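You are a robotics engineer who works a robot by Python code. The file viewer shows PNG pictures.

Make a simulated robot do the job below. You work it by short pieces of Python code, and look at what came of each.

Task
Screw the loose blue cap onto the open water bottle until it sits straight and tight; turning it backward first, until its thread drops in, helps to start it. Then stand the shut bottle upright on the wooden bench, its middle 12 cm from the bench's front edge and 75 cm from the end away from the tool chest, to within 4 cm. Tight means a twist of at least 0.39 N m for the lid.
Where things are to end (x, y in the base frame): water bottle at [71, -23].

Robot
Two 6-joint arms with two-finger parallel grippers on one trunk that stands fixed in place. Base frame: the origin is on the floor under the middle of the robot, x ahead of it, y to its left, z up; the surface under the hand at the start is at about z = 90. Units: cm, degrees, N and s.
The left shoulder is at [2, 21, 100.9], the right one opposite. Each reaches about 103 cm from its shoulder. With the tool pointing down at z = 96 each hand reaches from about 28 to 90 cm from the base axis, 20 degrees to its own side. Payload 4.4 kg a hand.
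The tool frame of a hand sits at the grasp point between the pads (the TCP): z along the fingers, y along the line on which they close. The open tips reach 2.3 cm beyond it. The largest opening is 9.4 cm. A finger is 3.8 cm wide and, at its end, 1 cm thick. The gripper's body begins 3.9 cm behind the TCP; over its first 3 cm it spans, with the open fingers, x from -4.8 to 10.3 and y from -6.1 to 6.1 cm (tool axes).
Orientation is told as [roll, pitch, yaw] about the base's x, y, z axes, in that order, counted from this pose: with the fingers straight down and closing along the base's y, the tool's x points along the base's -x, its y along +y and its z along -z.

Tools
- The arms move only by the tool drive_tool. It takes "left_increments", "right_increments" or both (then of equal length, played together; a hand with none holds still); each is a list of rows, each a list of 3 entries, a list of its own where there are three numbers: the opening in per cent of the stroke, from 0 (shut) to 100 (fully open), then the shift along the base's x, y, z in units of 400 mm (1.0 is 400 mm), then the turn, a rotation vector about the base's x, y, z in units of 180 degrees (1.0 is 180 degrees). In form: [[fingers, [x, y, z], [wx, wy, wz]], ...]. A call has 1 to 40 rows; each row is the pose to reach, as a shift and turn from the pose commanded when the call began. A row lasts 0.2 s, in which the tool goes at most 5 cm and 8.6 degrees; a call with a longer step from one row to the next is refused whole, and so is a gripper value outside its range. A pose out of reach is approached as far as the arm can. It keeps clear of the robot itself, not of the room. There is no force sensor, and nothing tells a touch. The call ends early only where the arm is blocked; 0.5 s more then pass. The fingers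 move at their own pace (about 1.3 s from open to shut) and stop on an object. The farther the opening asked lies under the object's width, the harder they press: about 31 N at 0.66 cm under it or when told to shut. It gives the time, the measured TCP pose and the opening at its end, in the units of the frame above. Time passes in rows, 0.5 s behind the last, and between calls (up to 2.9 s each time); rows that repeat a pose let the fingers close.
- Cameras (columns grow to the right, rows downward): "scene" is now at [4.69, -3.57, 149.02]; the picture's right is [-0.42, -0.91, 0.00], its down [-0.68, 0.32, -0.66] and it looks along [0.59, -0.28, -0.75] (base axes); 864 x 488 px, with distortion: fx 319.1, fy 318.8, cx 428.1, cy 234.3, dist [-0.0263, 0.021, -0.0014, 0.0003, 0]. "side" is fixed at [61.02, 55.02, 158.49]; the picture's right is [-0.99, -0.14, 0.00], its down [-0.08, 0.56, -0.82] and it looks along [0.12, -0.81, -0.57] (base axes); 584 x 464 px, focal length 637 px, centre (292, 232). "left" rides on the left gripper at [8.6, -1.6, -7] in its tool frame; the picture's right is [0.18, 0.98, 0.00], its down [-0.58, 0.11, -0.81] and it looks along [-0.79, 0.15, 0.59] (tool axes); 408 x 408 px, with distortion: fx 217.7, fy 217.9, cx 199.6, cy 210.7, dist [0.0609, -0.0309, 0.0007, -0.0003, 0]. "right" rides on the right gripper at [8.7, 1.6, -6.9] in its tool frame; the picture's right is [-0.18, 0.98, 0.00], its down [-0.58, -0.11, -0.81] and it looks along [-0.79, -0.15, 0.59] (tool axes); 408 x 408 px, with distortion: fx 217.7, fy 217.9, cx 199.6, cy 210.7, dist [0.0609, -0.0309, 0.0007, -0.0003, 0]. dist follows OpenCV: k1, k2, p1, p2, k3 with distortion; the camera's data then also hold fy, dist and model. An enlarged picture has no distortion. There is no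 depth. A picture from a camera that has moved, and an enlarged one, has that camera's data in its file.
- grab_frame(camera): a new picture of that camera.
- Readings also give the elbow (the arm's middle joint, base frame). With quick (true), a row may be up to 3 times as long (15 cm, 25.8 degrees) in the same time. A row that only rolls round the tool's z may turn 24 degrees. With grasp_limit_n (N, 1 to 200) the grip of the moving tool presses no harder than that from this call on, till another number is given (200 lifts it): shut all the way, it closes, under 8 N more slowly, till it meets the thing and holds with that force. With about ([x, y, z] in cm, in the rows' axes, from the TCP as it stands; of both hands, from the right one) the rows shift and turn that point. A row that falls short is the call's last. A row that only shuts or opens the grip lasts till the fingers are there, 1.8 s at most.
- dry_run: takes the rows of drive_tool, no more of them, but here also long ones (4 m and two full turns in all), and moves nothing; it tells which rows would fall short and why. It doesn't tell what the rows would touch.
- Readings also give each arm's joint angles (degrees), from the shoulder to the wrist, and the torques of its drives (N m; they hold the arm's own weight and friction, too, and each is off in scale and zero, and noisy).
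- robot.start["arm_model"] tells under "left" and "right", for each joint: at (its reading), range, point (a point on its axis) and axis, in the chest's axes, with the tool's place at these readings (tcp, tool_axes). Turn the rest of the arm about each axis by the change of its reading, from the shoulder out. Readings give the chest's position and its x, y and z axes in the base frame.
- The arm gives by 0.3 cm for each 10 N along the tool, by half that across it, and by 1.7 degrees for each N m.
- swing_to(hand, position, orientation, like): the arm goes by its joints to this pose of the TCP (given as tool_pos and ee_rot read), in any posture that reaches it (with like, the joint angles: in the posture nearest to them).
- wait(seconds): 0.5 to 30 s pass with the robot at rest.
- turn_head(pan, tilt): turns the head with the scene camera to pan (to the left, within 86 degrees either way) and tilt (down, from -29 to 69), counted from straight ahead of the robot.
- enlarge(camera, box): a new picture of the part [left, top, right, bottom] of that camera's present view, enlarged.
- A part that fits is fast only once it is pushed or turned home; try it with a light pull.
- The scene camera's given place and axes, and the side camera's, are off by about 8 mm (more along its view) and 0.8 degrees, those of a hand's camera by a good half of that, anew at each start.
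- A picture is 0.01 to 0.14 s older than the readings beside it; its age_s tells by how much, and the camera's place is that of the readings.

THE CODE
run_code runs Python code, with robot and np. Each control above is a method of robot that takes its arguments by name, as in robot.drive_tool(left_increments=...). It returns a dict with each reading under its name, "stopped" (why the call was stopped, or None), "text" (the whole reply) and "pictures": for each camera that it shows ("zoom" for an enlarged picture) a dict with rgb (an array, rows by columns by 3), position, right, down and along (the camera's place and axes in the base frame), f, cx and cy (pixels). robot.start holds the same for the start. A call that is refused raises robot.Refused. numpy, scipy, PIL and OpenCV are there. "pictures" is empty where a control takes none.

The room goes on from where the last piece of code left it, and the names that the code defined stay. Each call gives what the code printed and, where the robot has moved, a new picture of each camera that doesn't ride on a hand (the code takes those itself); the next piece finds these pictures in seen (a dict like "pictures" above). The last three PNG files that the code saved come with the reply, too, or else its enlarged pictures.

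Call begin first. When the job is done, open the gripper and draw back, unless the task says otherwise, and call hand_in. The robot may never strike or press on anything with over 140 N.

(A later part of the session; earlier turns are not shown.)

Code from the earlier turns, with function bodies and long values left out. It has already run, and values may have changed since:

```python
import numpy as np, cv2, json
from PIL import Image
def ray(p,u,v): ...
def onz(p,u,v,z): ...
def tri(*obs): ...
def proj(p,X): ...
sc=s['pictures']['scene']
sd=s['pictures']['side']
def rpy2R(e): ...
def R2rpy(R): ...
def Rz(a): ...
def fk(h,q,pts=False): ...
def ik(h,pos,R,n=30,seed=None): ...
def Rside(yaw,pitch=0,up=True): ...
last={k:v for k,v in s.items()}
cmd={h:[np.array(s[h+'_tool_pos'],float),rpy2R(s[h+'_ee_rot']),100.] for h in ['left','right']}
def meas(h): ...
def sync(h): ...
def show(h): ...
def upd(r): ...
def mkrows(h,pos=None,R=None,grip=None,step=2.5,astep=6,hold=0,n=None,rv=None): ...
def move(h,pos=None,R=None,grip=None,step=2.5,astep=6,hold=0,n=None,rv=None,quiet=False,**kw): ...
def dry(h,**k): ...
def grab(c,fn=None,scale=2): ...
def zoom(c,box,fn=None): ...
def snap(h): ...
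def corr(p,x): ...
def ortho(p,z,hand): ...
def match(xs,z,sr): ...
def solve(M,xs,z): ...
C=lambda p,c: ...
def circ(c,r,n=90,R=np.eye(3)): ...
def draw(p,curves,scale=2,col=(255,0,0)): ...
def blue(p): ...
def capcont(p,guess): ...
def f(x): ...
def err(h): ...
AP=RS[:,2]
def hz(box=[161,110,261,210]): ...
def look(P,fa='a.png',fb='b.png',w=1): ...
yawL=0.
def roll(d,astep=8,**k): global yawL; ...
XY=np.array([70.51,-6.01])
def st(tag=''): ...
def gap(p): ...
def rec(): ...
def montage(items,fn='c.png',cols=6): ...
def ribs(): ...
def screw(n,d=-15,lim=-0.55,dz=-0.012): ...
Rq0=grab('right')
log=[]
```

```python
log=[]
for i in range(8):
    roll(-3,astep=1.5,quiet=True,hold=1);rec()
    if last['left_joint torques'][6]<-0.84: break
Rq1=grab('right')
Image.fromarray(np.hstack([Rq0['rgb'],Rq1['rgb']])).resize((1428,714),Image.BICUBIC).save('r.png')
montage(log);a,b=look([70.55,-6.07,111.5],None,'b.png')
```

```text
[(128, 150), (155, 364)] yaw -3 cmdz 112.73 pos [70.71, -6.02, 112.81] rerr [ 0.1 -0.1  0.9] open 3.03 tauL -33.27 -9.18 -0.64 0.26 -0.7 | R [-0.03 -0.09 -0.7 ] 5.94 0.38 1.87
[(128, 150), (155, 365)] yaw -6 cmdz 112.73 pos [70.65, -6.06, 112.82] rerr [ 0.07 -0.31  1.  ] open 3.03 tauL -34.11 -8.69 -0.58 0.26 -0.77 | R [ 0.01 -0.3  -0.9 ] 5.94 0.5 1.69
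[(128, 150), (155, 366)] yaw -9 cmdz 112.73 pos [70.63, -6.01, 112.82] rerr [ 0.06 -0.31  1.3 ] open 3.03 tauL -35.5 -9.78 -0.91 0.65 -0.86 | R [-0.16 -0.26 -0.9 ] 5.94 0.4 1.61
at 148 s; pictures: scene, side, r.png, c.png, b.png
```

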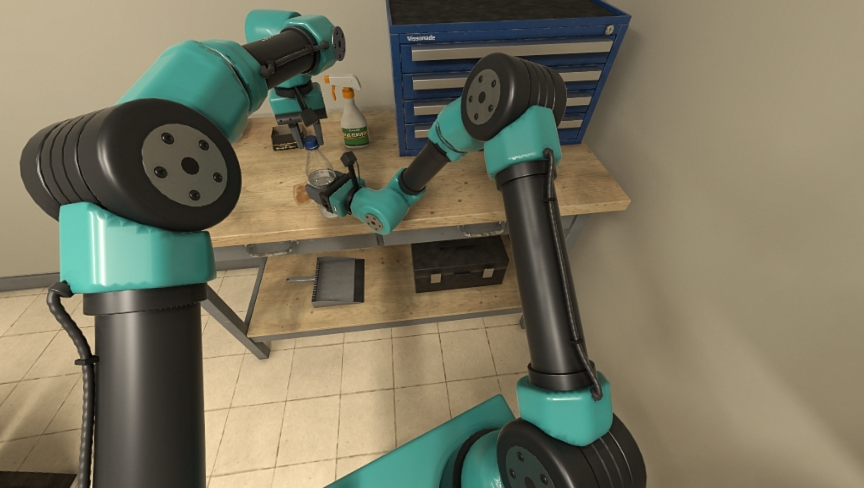

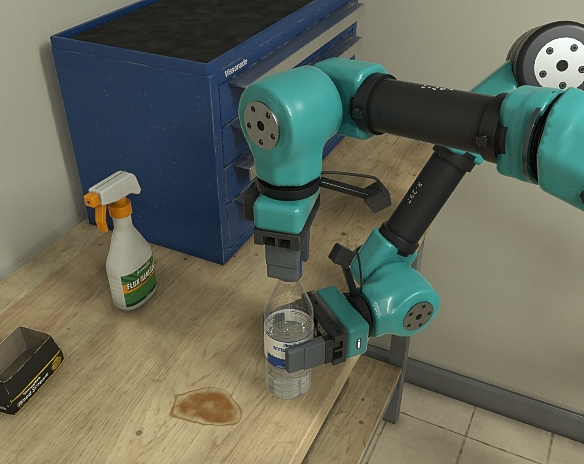

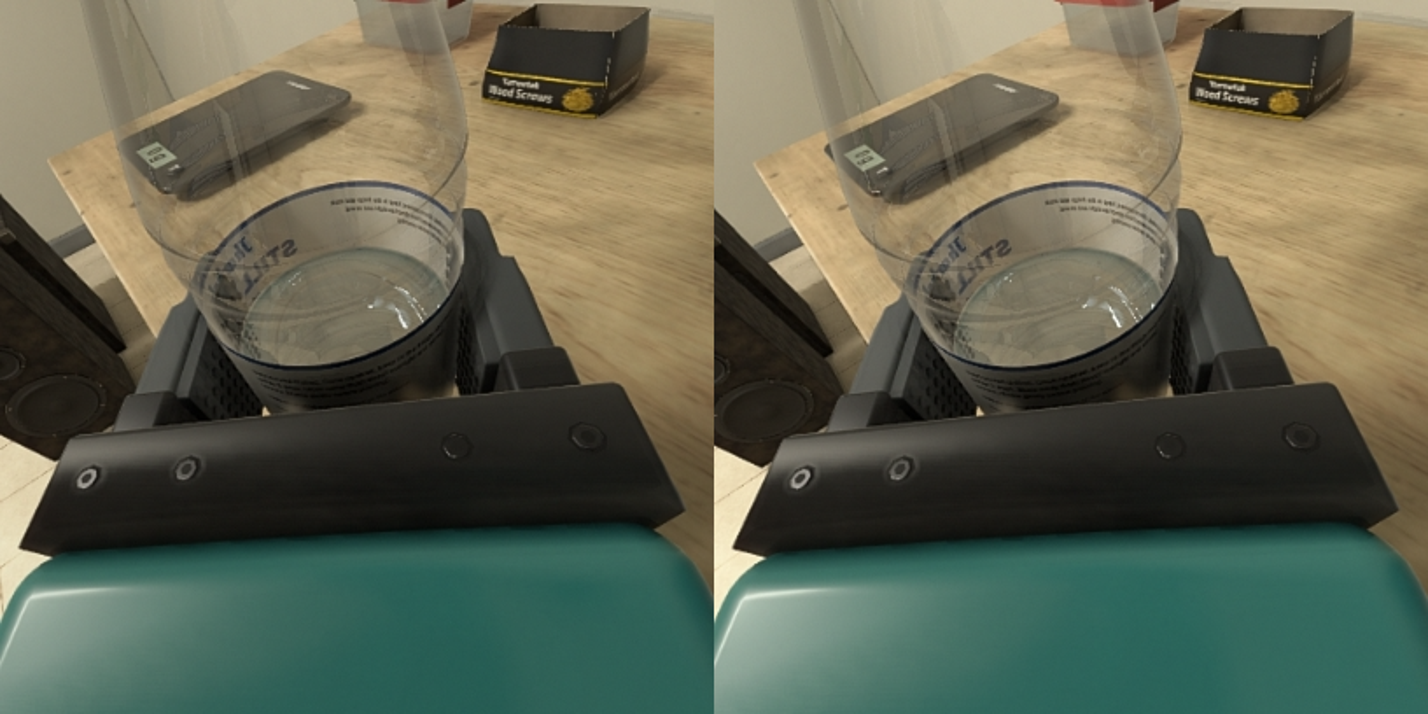

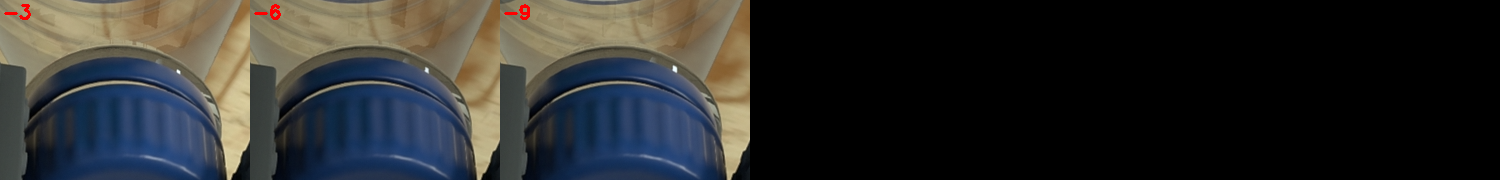

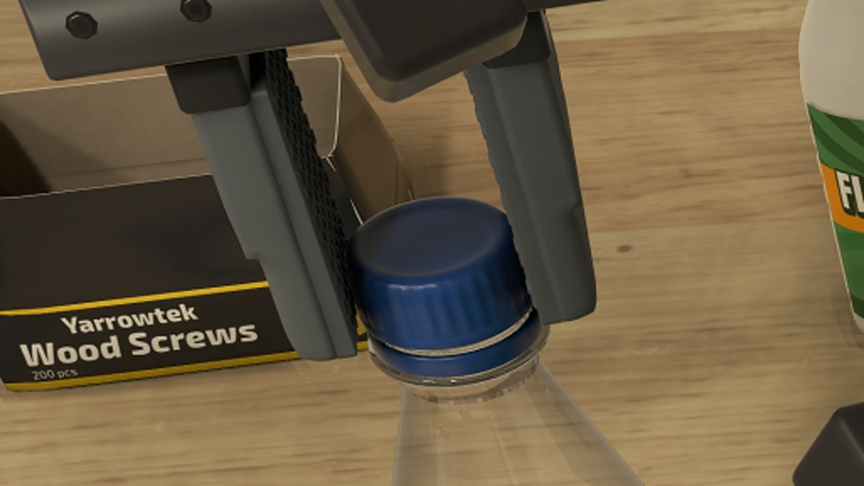

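```python
move('left',grip=49,hold=3,quiet=True);st()
move('left',pos=[*XY,115.0],step=0.7,hold=1,quiet=True)
log=[]
for d in [99,-90,-90,-90]:
    roll(d,astep=12,quiet=True,hold=1);p=hz([171,110,251,190]);log.append((yawL,p));st()
Image.fromarray(np.vstack([np.hstack([log[0][1]['rgb'],log[1][1]['rgb']]),np.hstack([log[2][1]['rgb'],log[3][1]['rgb']])])).resize((1224,1224),Image.BICUBIC).save('c.png')
roll(180,astep=12,quiet=True)
move('left',pos=[*XY,119],step=1.5,quiet=True)
move('left',pos=[58,16,122],R=rpy2R([0,0,-30]),hold=1);yawL=-30
a,b=look([70.55,-6.07,110.5],w=0.8)
```

```text
yaw -9 cmdz 112.73 pos [70.63, -6.01, 112.82] rerr [-0.02 -0.1   0.3 ] open 4.56 tauL -35.89 -10.53 -1.02 -0.01 -0.27 | R [-0.02  0.1   0.1 ] 5.94 0.56 2.24
 yaw 90 cmdz 115.00 pos [70.5, -5.87, 115.06] rerr [0.1 0.2 0.3] open 4.56 tauL -36.49 -10.14 -1.0 -0.11 -0.28 | R [-0.03  0.1  -0.1 ] 5.94 0.51 2.2
 yaw 0 cmdz 115.00 pos [70.54, -5.9, 115.04] rerr [ 0.1 -0.2  0. ] open 4.56 tauL -35.87 -10.54 -0.99 0.11 -0.21 | R [-0.03  0.1   0.1 ] 5.94 0.6 1.94
 yaw -90 cmdz 115.00 pos [70.56, -6.01, 115.24] rerr [-0.2 -0.   0.2] open 4.56 tauL -35.69 -10.53 -1.06 0.06 -0.2 | R [-0.03  0.09 -0.1 ] 5.94 0.48 2.09
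 yaw -180 cmdz 115.00 pos [70.55, -6.04, 115.22] rerr [-0.2  0.1  0.1] open 4.56 tauL -36.12 -10.65 -1.04 0.04 -0.2 | R [-0.02  0.1   0.1 ] 5.94 0.36 2.38
left t 165.2 pos [58.11, 16.24, 122.19] rot [-0.1, -0.1, -29.9] open 4.56 | cmd [ 58.  16. 122.] [  0.   0. -30.] 
   q [-24.2, 22.2, 0.0, 87.9, -18.5, 78.9, -0.7] tau [-8.9, -21.05, -0.26, -10.54, -1.05, 0.06, -0.21] stopped None
at 165 s; pictures: scene, side, c.png, a.png, b.png
```

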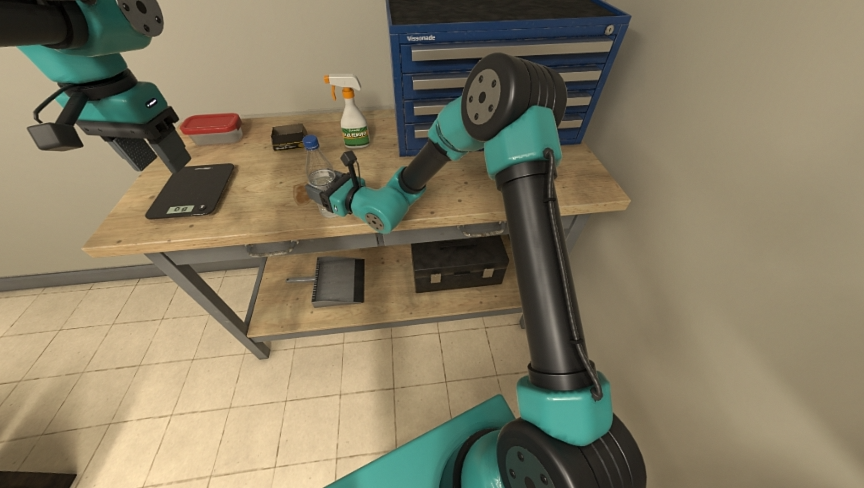

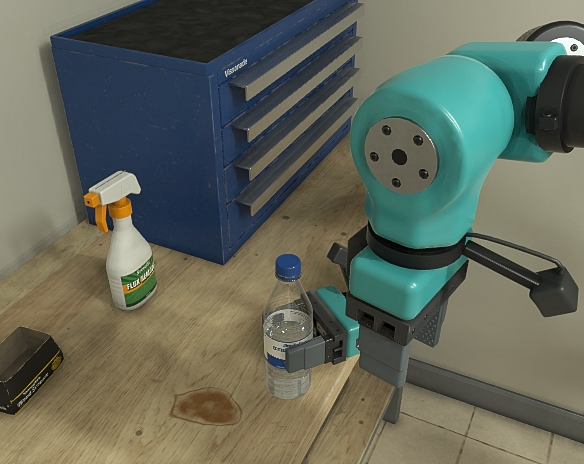

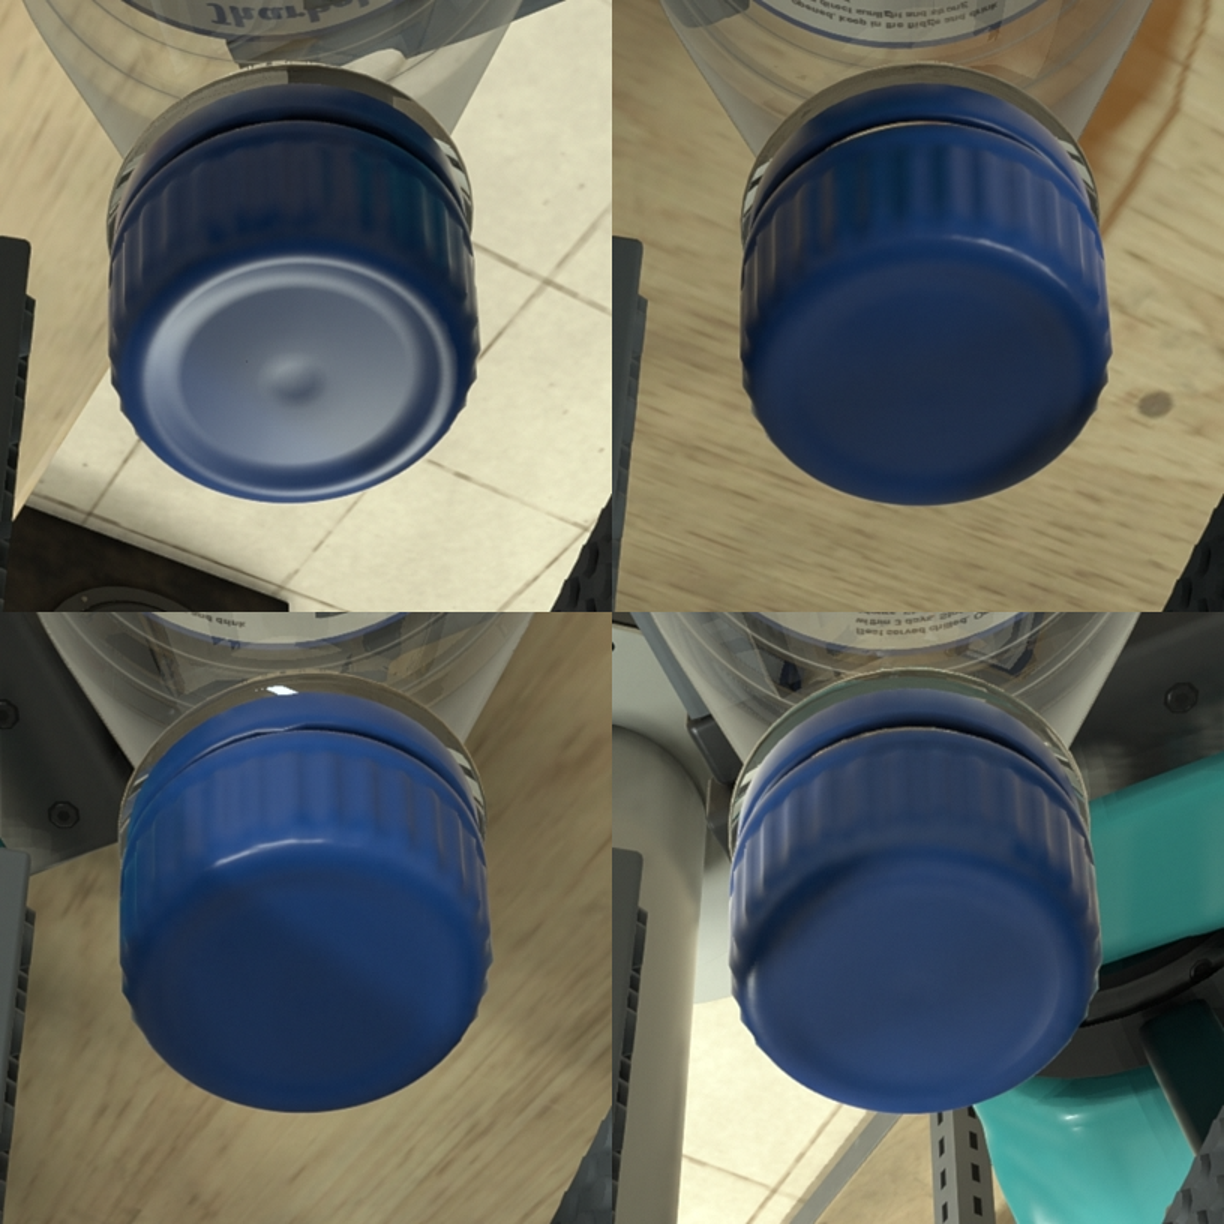

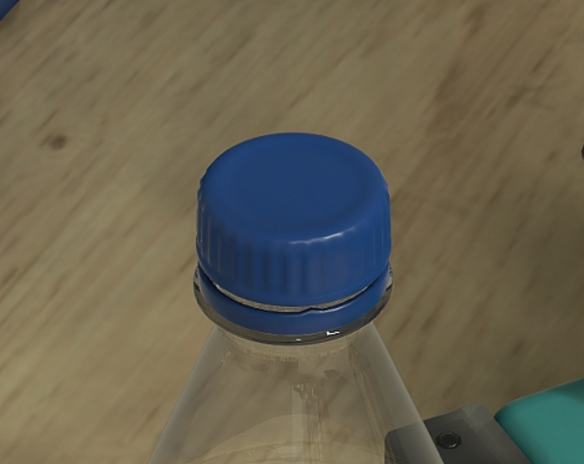

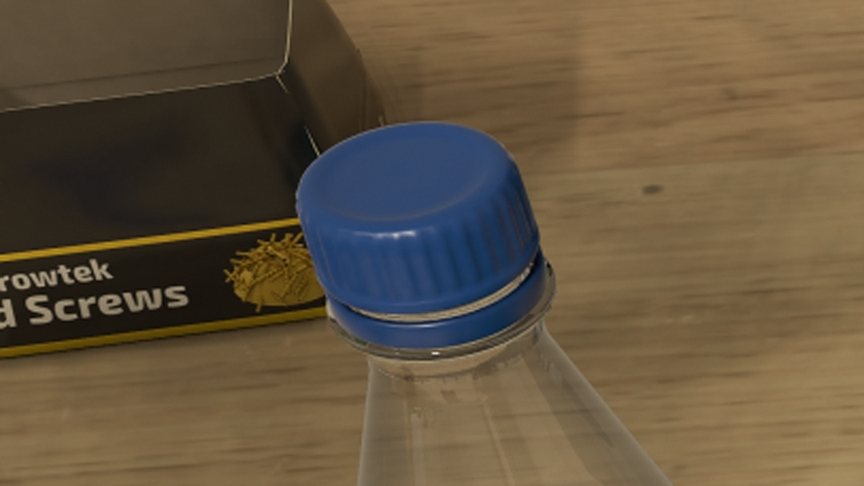

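```python
print('cap top',tri((C(a,'side'),293,184),(C(b,'scene'),412,172)))
S=C(seen['scene'],'scene')
c1=onz(S,82,248,90);c2=onz(S,631,200,90);d=(c2-c1)/np.linalg.norm(c2-c1);nrm=np.array([-d[1],d[0],0])
print('corners',c1,c2,'target from edges',c1+75*d+12*nrm)
p=cmd['right'][0].copy();off=np.array([70.55,-6.05])-meas('right')[0][:2];T=np.array([71,-23])-off
dry('right',pos=[*T,p[2]+3])
move('right',pos=p+[0,0,3],step=0.5)
move('right',pos=[*T,p[2]+3],step=1.0,hold=2);print(err('right'))
Rq2=grab('right')
Image.fromarray(np.hstack([Rq0['rgb'],Rq2['rgb']])).resize((1428,714),Image.BICUBIC).save('r.png')
```

```text
cap top (array([ 70.55,  -6.1 , 111.55]), [0.05, 0.05])
corners [83.01 51.47 90.  ] [ 39.96 -81.26  90.  ] target from edges [ 71.29 -23.58  90.  ]
every row is in reach
right t 166.9 pos [70.29, -6.05, 101.77] rot [8.3, 90.0, -136.8] open 5.94 | cmd [ 70.3   -6.12 101.7 ] [145.  90.   0.] 
   q [0.4, 43.4, 0.0, 105.2, 137.4, 53.7, 4.4] tau [-8.98, -44.12, -0.07, -9.91, 0.64, 2.72, 0.0] stopped None
right t 170.9 pos [70.7, -23.0, 101.61] rot [119.4, 90.1, -25.5] open 5.94 | cmd [ 70.84 -23.01 101.7 ] [145.  90.   0.] 
   q [14.9, 38.5, 0.0, 99.7, 116.0, 54.4, 21.0] tau [-8.75, -43.31, -0.03, -11.78, 0.97, 2.59, 0.0] stopped None
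(array([-0.14,  0.01, -0.09]), array([0.04, 0.09, 0.1 ]))
at 171 s; pictures: scene, side, r.png
```

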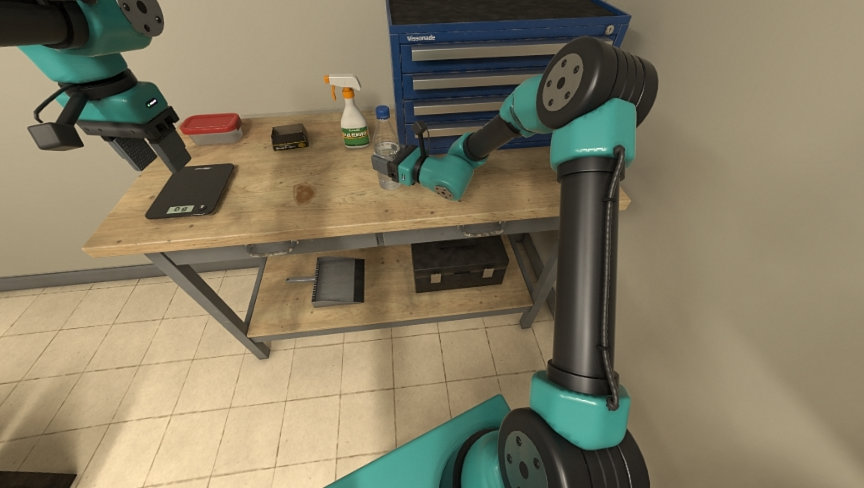

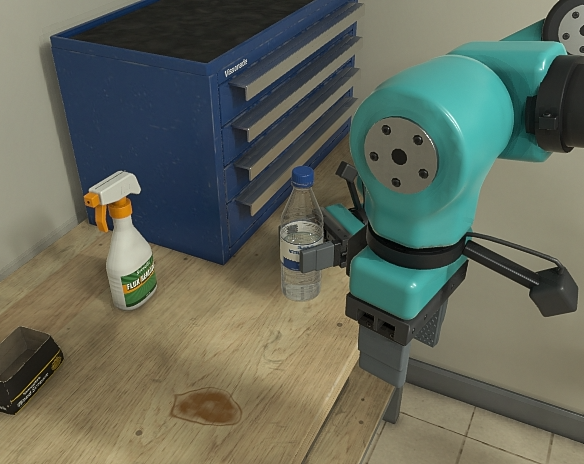

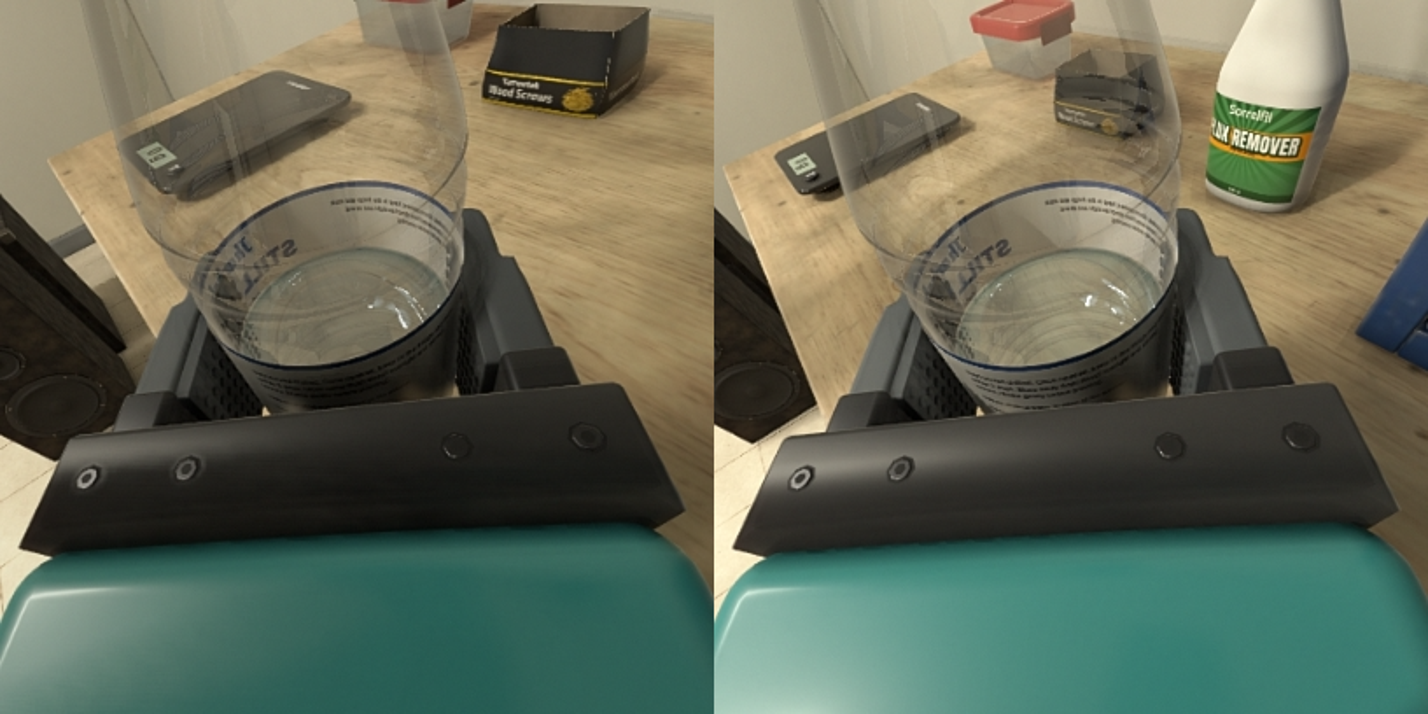

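```python
move('right',pos=[*T,99.2],step=0.5,hold=1,quiet=True);print(last['right_tool_pos'],last['right_joint torques'])
for z in [99.0,98.85,98.7,98.6,98.5,98.4]:
    move('right',pos=[*T,z],hold=1,quiet=True);print(z,last['right_tool_pos'],last['right_joint torques'])
    if last['right_joint torques'][5]<1.85: break
u,v=proj(C(sd,'side'),[71,-23,100])[0];zoom('side',[u-100,v-85,u+100,v+75],'a.png');
```

```text
[70.96, -23.13, 99.16] [-8.89, -45.03, -0.48, -11.25, 0.83, 2.35, -0.03]
99.0 [70.75, -23.0, 98.92] [-8.66, -44.83, -0.13, -9.99, 0.95, 2.57, -0.1]
98.85 [70.82, -23.01, 98.83] [-8.15, -46.12, 0.36, -10.55, 1.0, 2.59, -0.06]
98.7 [70.81, -22.99, 98.67] [-9.08, -44.97, 0.18, -10.97, 0.94, 2.65, -0.12]
98.6 [70.82, -22.99, 98.66] [-8.55, -43.53, -0.19, -9.6, 0.94, 2.39, -0.06]
98.5 [70.83, -22.98, 98.66] [-7.52, -40.27, -0.03, -8.52, 0.59, 1.32, -0.18]
at 175 s; pictures: scene, side, a.png
```

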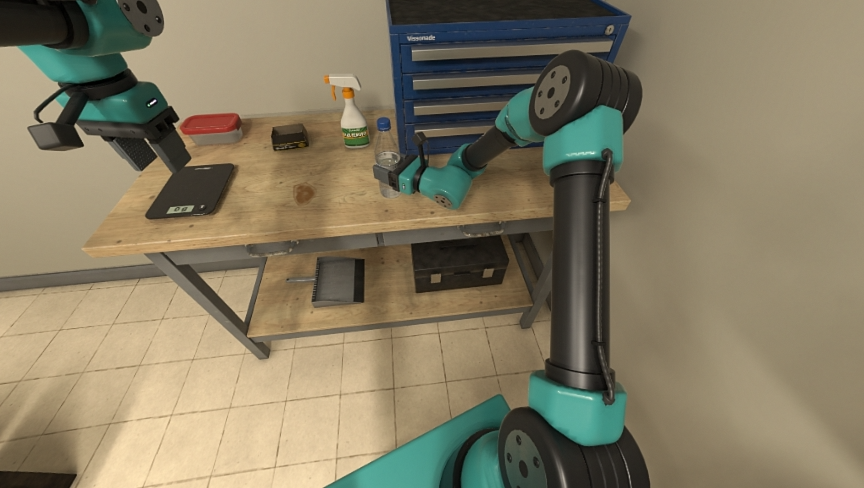

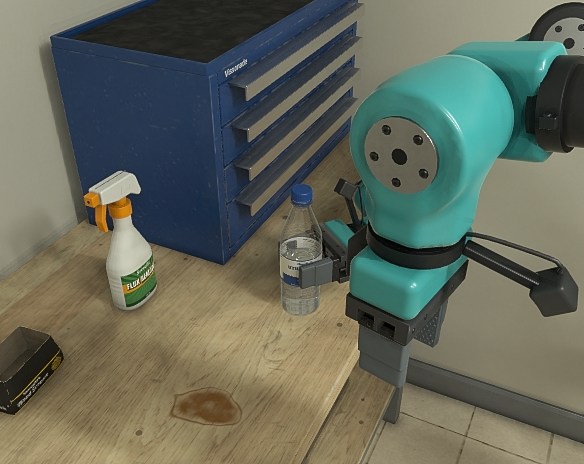

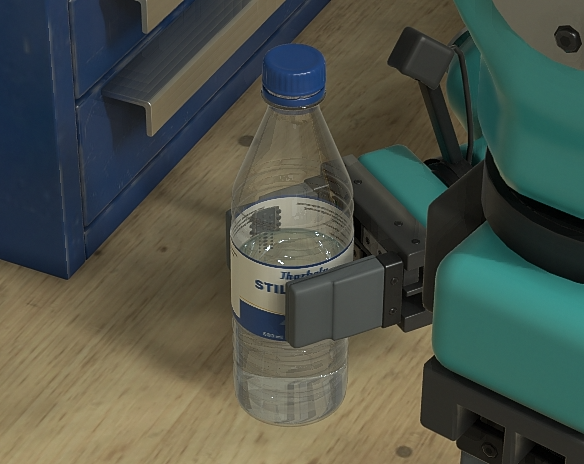

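```python
move('right',pos=[*T,98.6],quiet=True)
move('right',grip=75,hold=2,quiet=True)
move('right',grip=100,hold=2)
p=cmd['right'][0].copy()
dry('right',pos=p-AP*12+[0,0,1])
move('right',pos=p-AP*12+[0,0,1],step=1.0)
move('right',pos=p-AP*15+[0,0,12],step=2)
move('left',pos=[52,20,128],grip=100,hold=2)
upd(robot.wait(seconds=3))
u,v=proj(C(sd,'side'),[71,-23,100])[0];fa=zoom('side',[u-100,v-85,u+100,v+75])
u,v=proj(C(sc,'scene'),[71,-23,101])[0];fb=zoom('scene',[u-89,v-50,u+89,v+50])
cur=[circ([71,-23,z],rr,50) for z,rr in [(111.45,1.5),(90,3.0)]]
Image.fromarray(draw(C(fa,'side'),cur)).save('a.png');Image.fromarray(draw(C(fb,'scene'),cur)).save('b.png')
look([71,-23,110.5],'c.png',None,w=0.8);
```

```text
right t 177.7 pos [70.96, -22.98, 98.62] rot [-10.3, 89.9, -155.1] open 9.35 | cmd [ 70.84 -23.01  98.6 ] [145.  90.   0.] 
   q [15.9, 41.6, 0.0, 99.5, 116.7, 56.2, 18.3] tau [-7.97, -42.6, -0.02, -9.47, 0.67, 1.77, -0.06] stopped None
every row is in reach
right t 180.7 pos [60.96, -29.92, 99.64] rot [-1.1, 89.9, -146.2] open 9.35 | cmd [ 61.01 -29.89  99.6 ] [145.  90.   0.] 
   q [25.3, 32.7, 0.0, 112.0, 109.8, 62.8, 17.0] tau [-5.73, -38.42, 0.3, -7.11, 0.59, 1.64, -0.03] stopped None
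right t 182.3 pos [58.62, -31.64, 110.6] rot [-2.0, 89.7, -147.0] open 9.35 | cmd [ 58.55 -31.61 110.6 ] [145.  90.   0.] 
   q [23.3, 19.0, 0.0, 112.4, 104.3, 57.5, 31.2] tau [-4.69, -31.39, 0.31, -10.37, 0.93, 1.76, -0.03] stopped None
left t 183.7 pos [51.99, 20.18, 128.15] rot [0.0, -0.2, -29.8] open 9.36 | cmd [ 52.  20. 128.] [  0.   0. -30.] 
   q [-25.2, 13.1, 0.0, 90.5, -18.1, 85.3, -1.6] tau [-7.27, -16.79, -0.22, -10.15, -0.96, 0.1, -0.28] stopped None
at 187 s; pictures: scene, side, a.png, b.png, c.png
```

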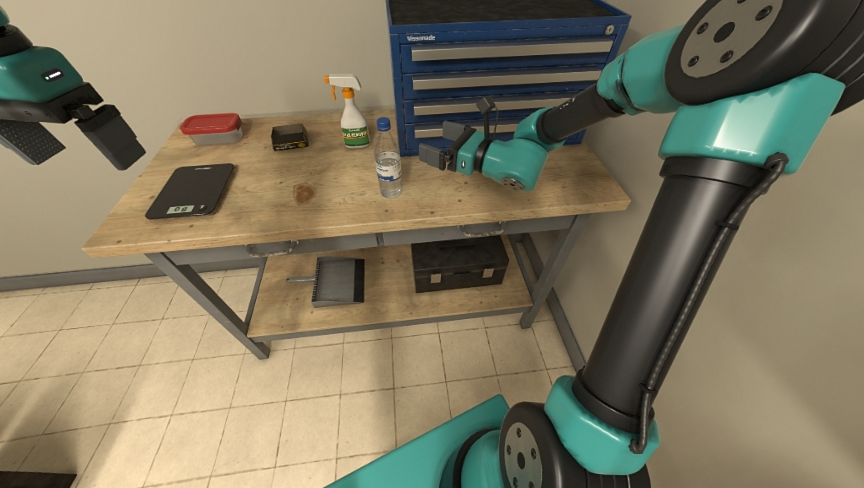

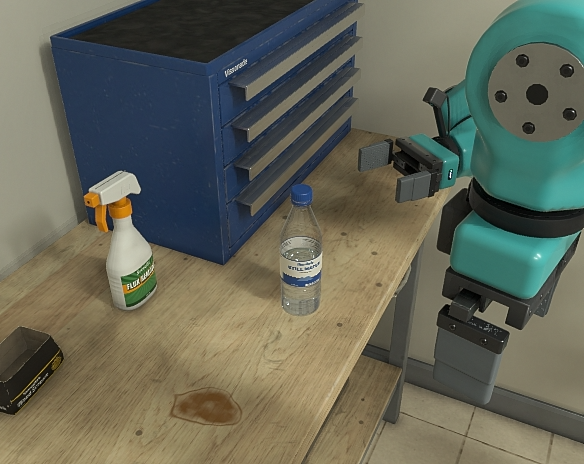

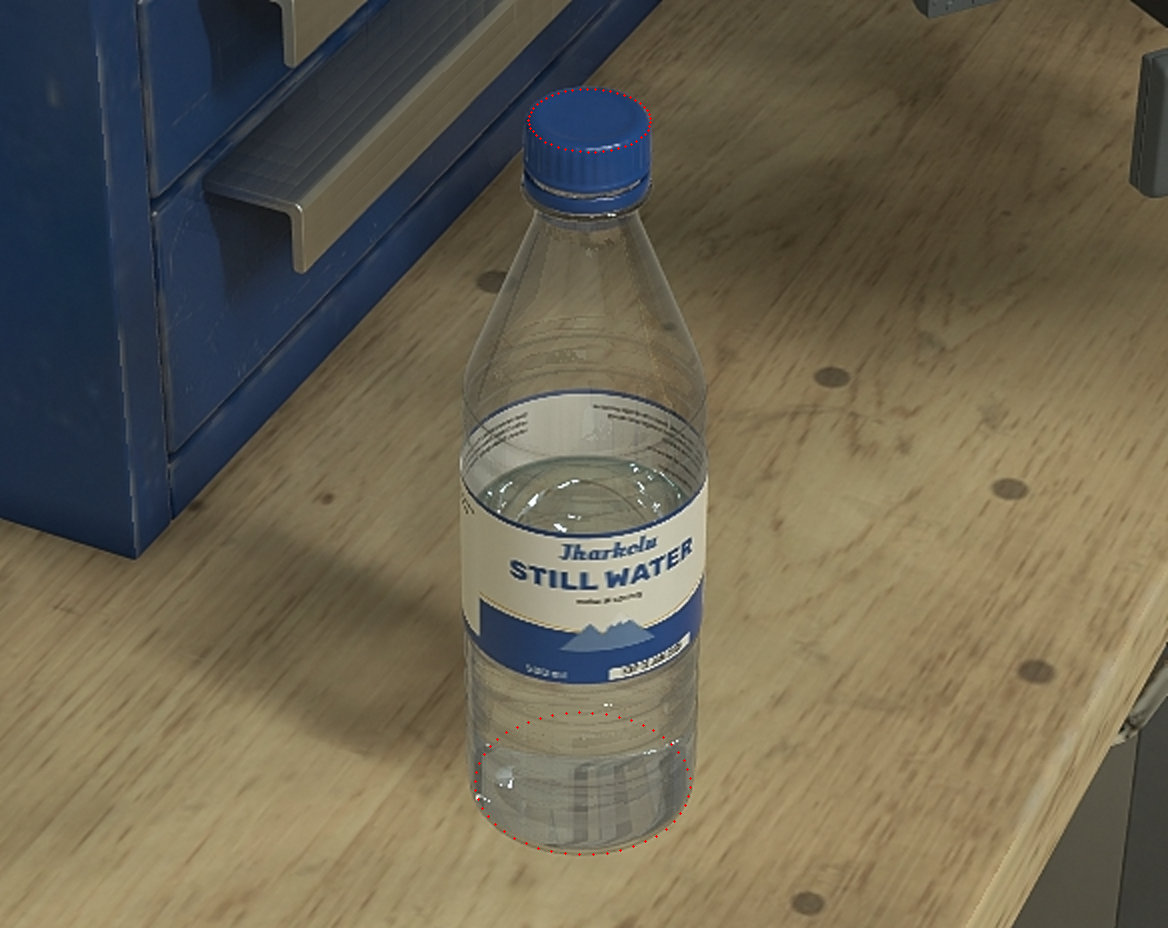

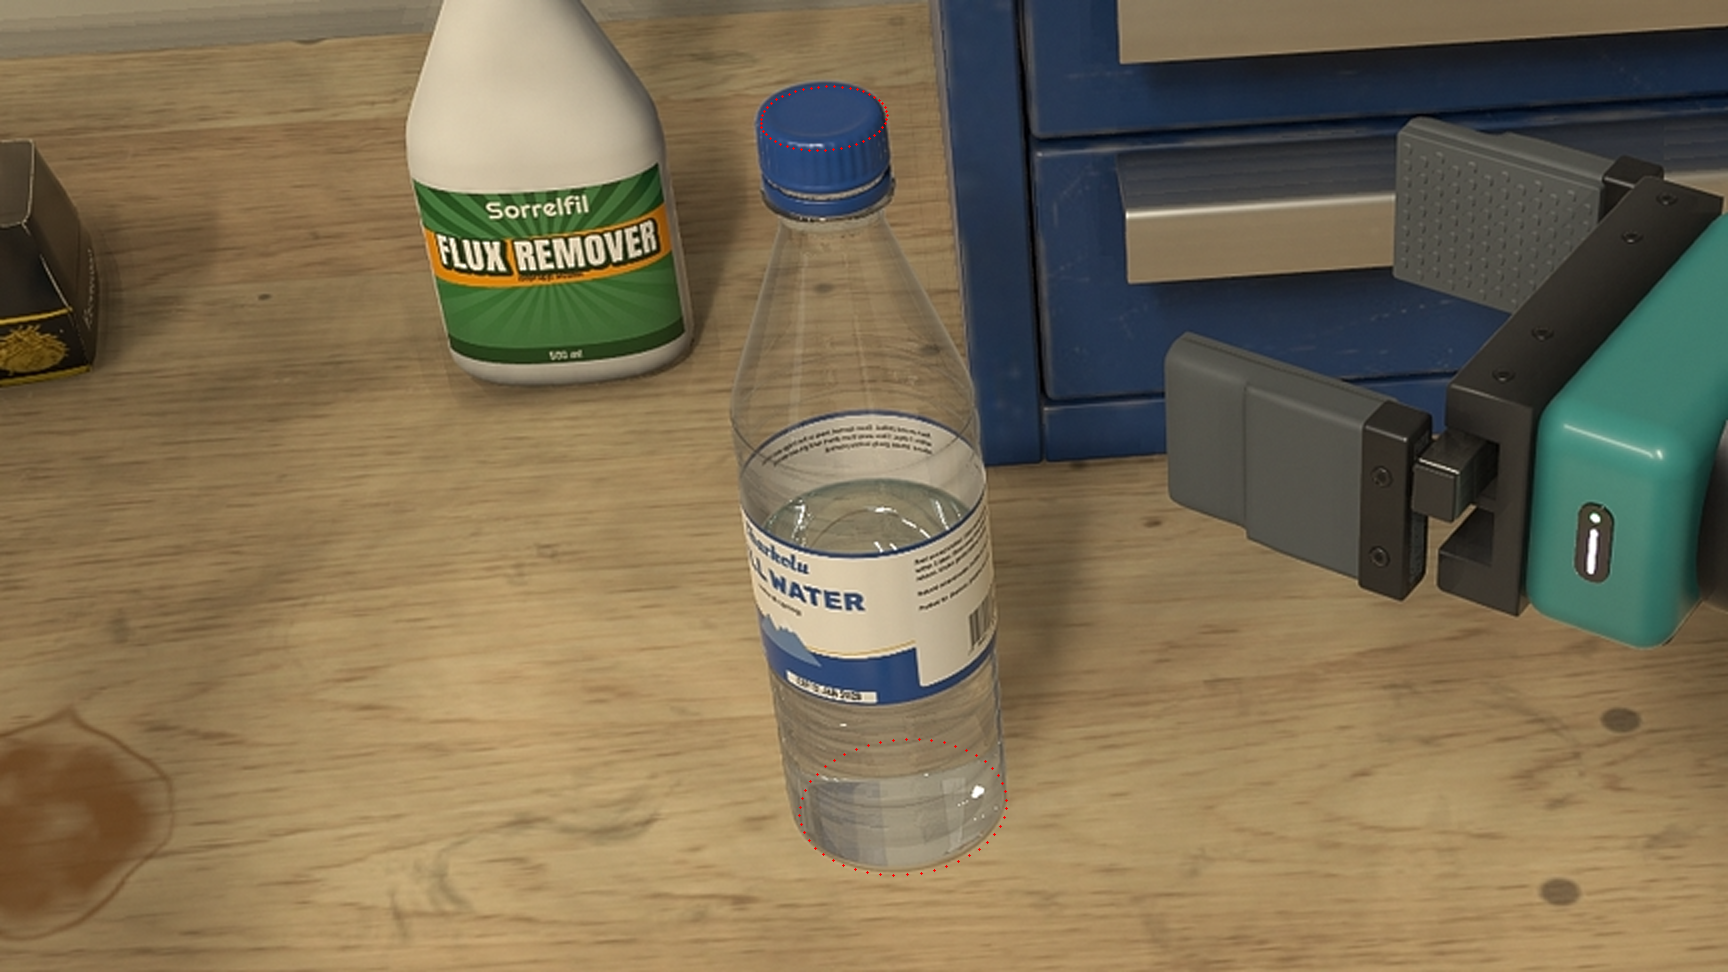

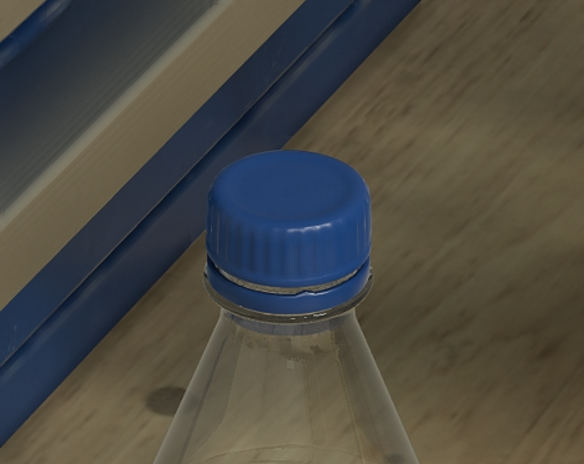

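Request:
hand_in()

```text
Handed in.
```

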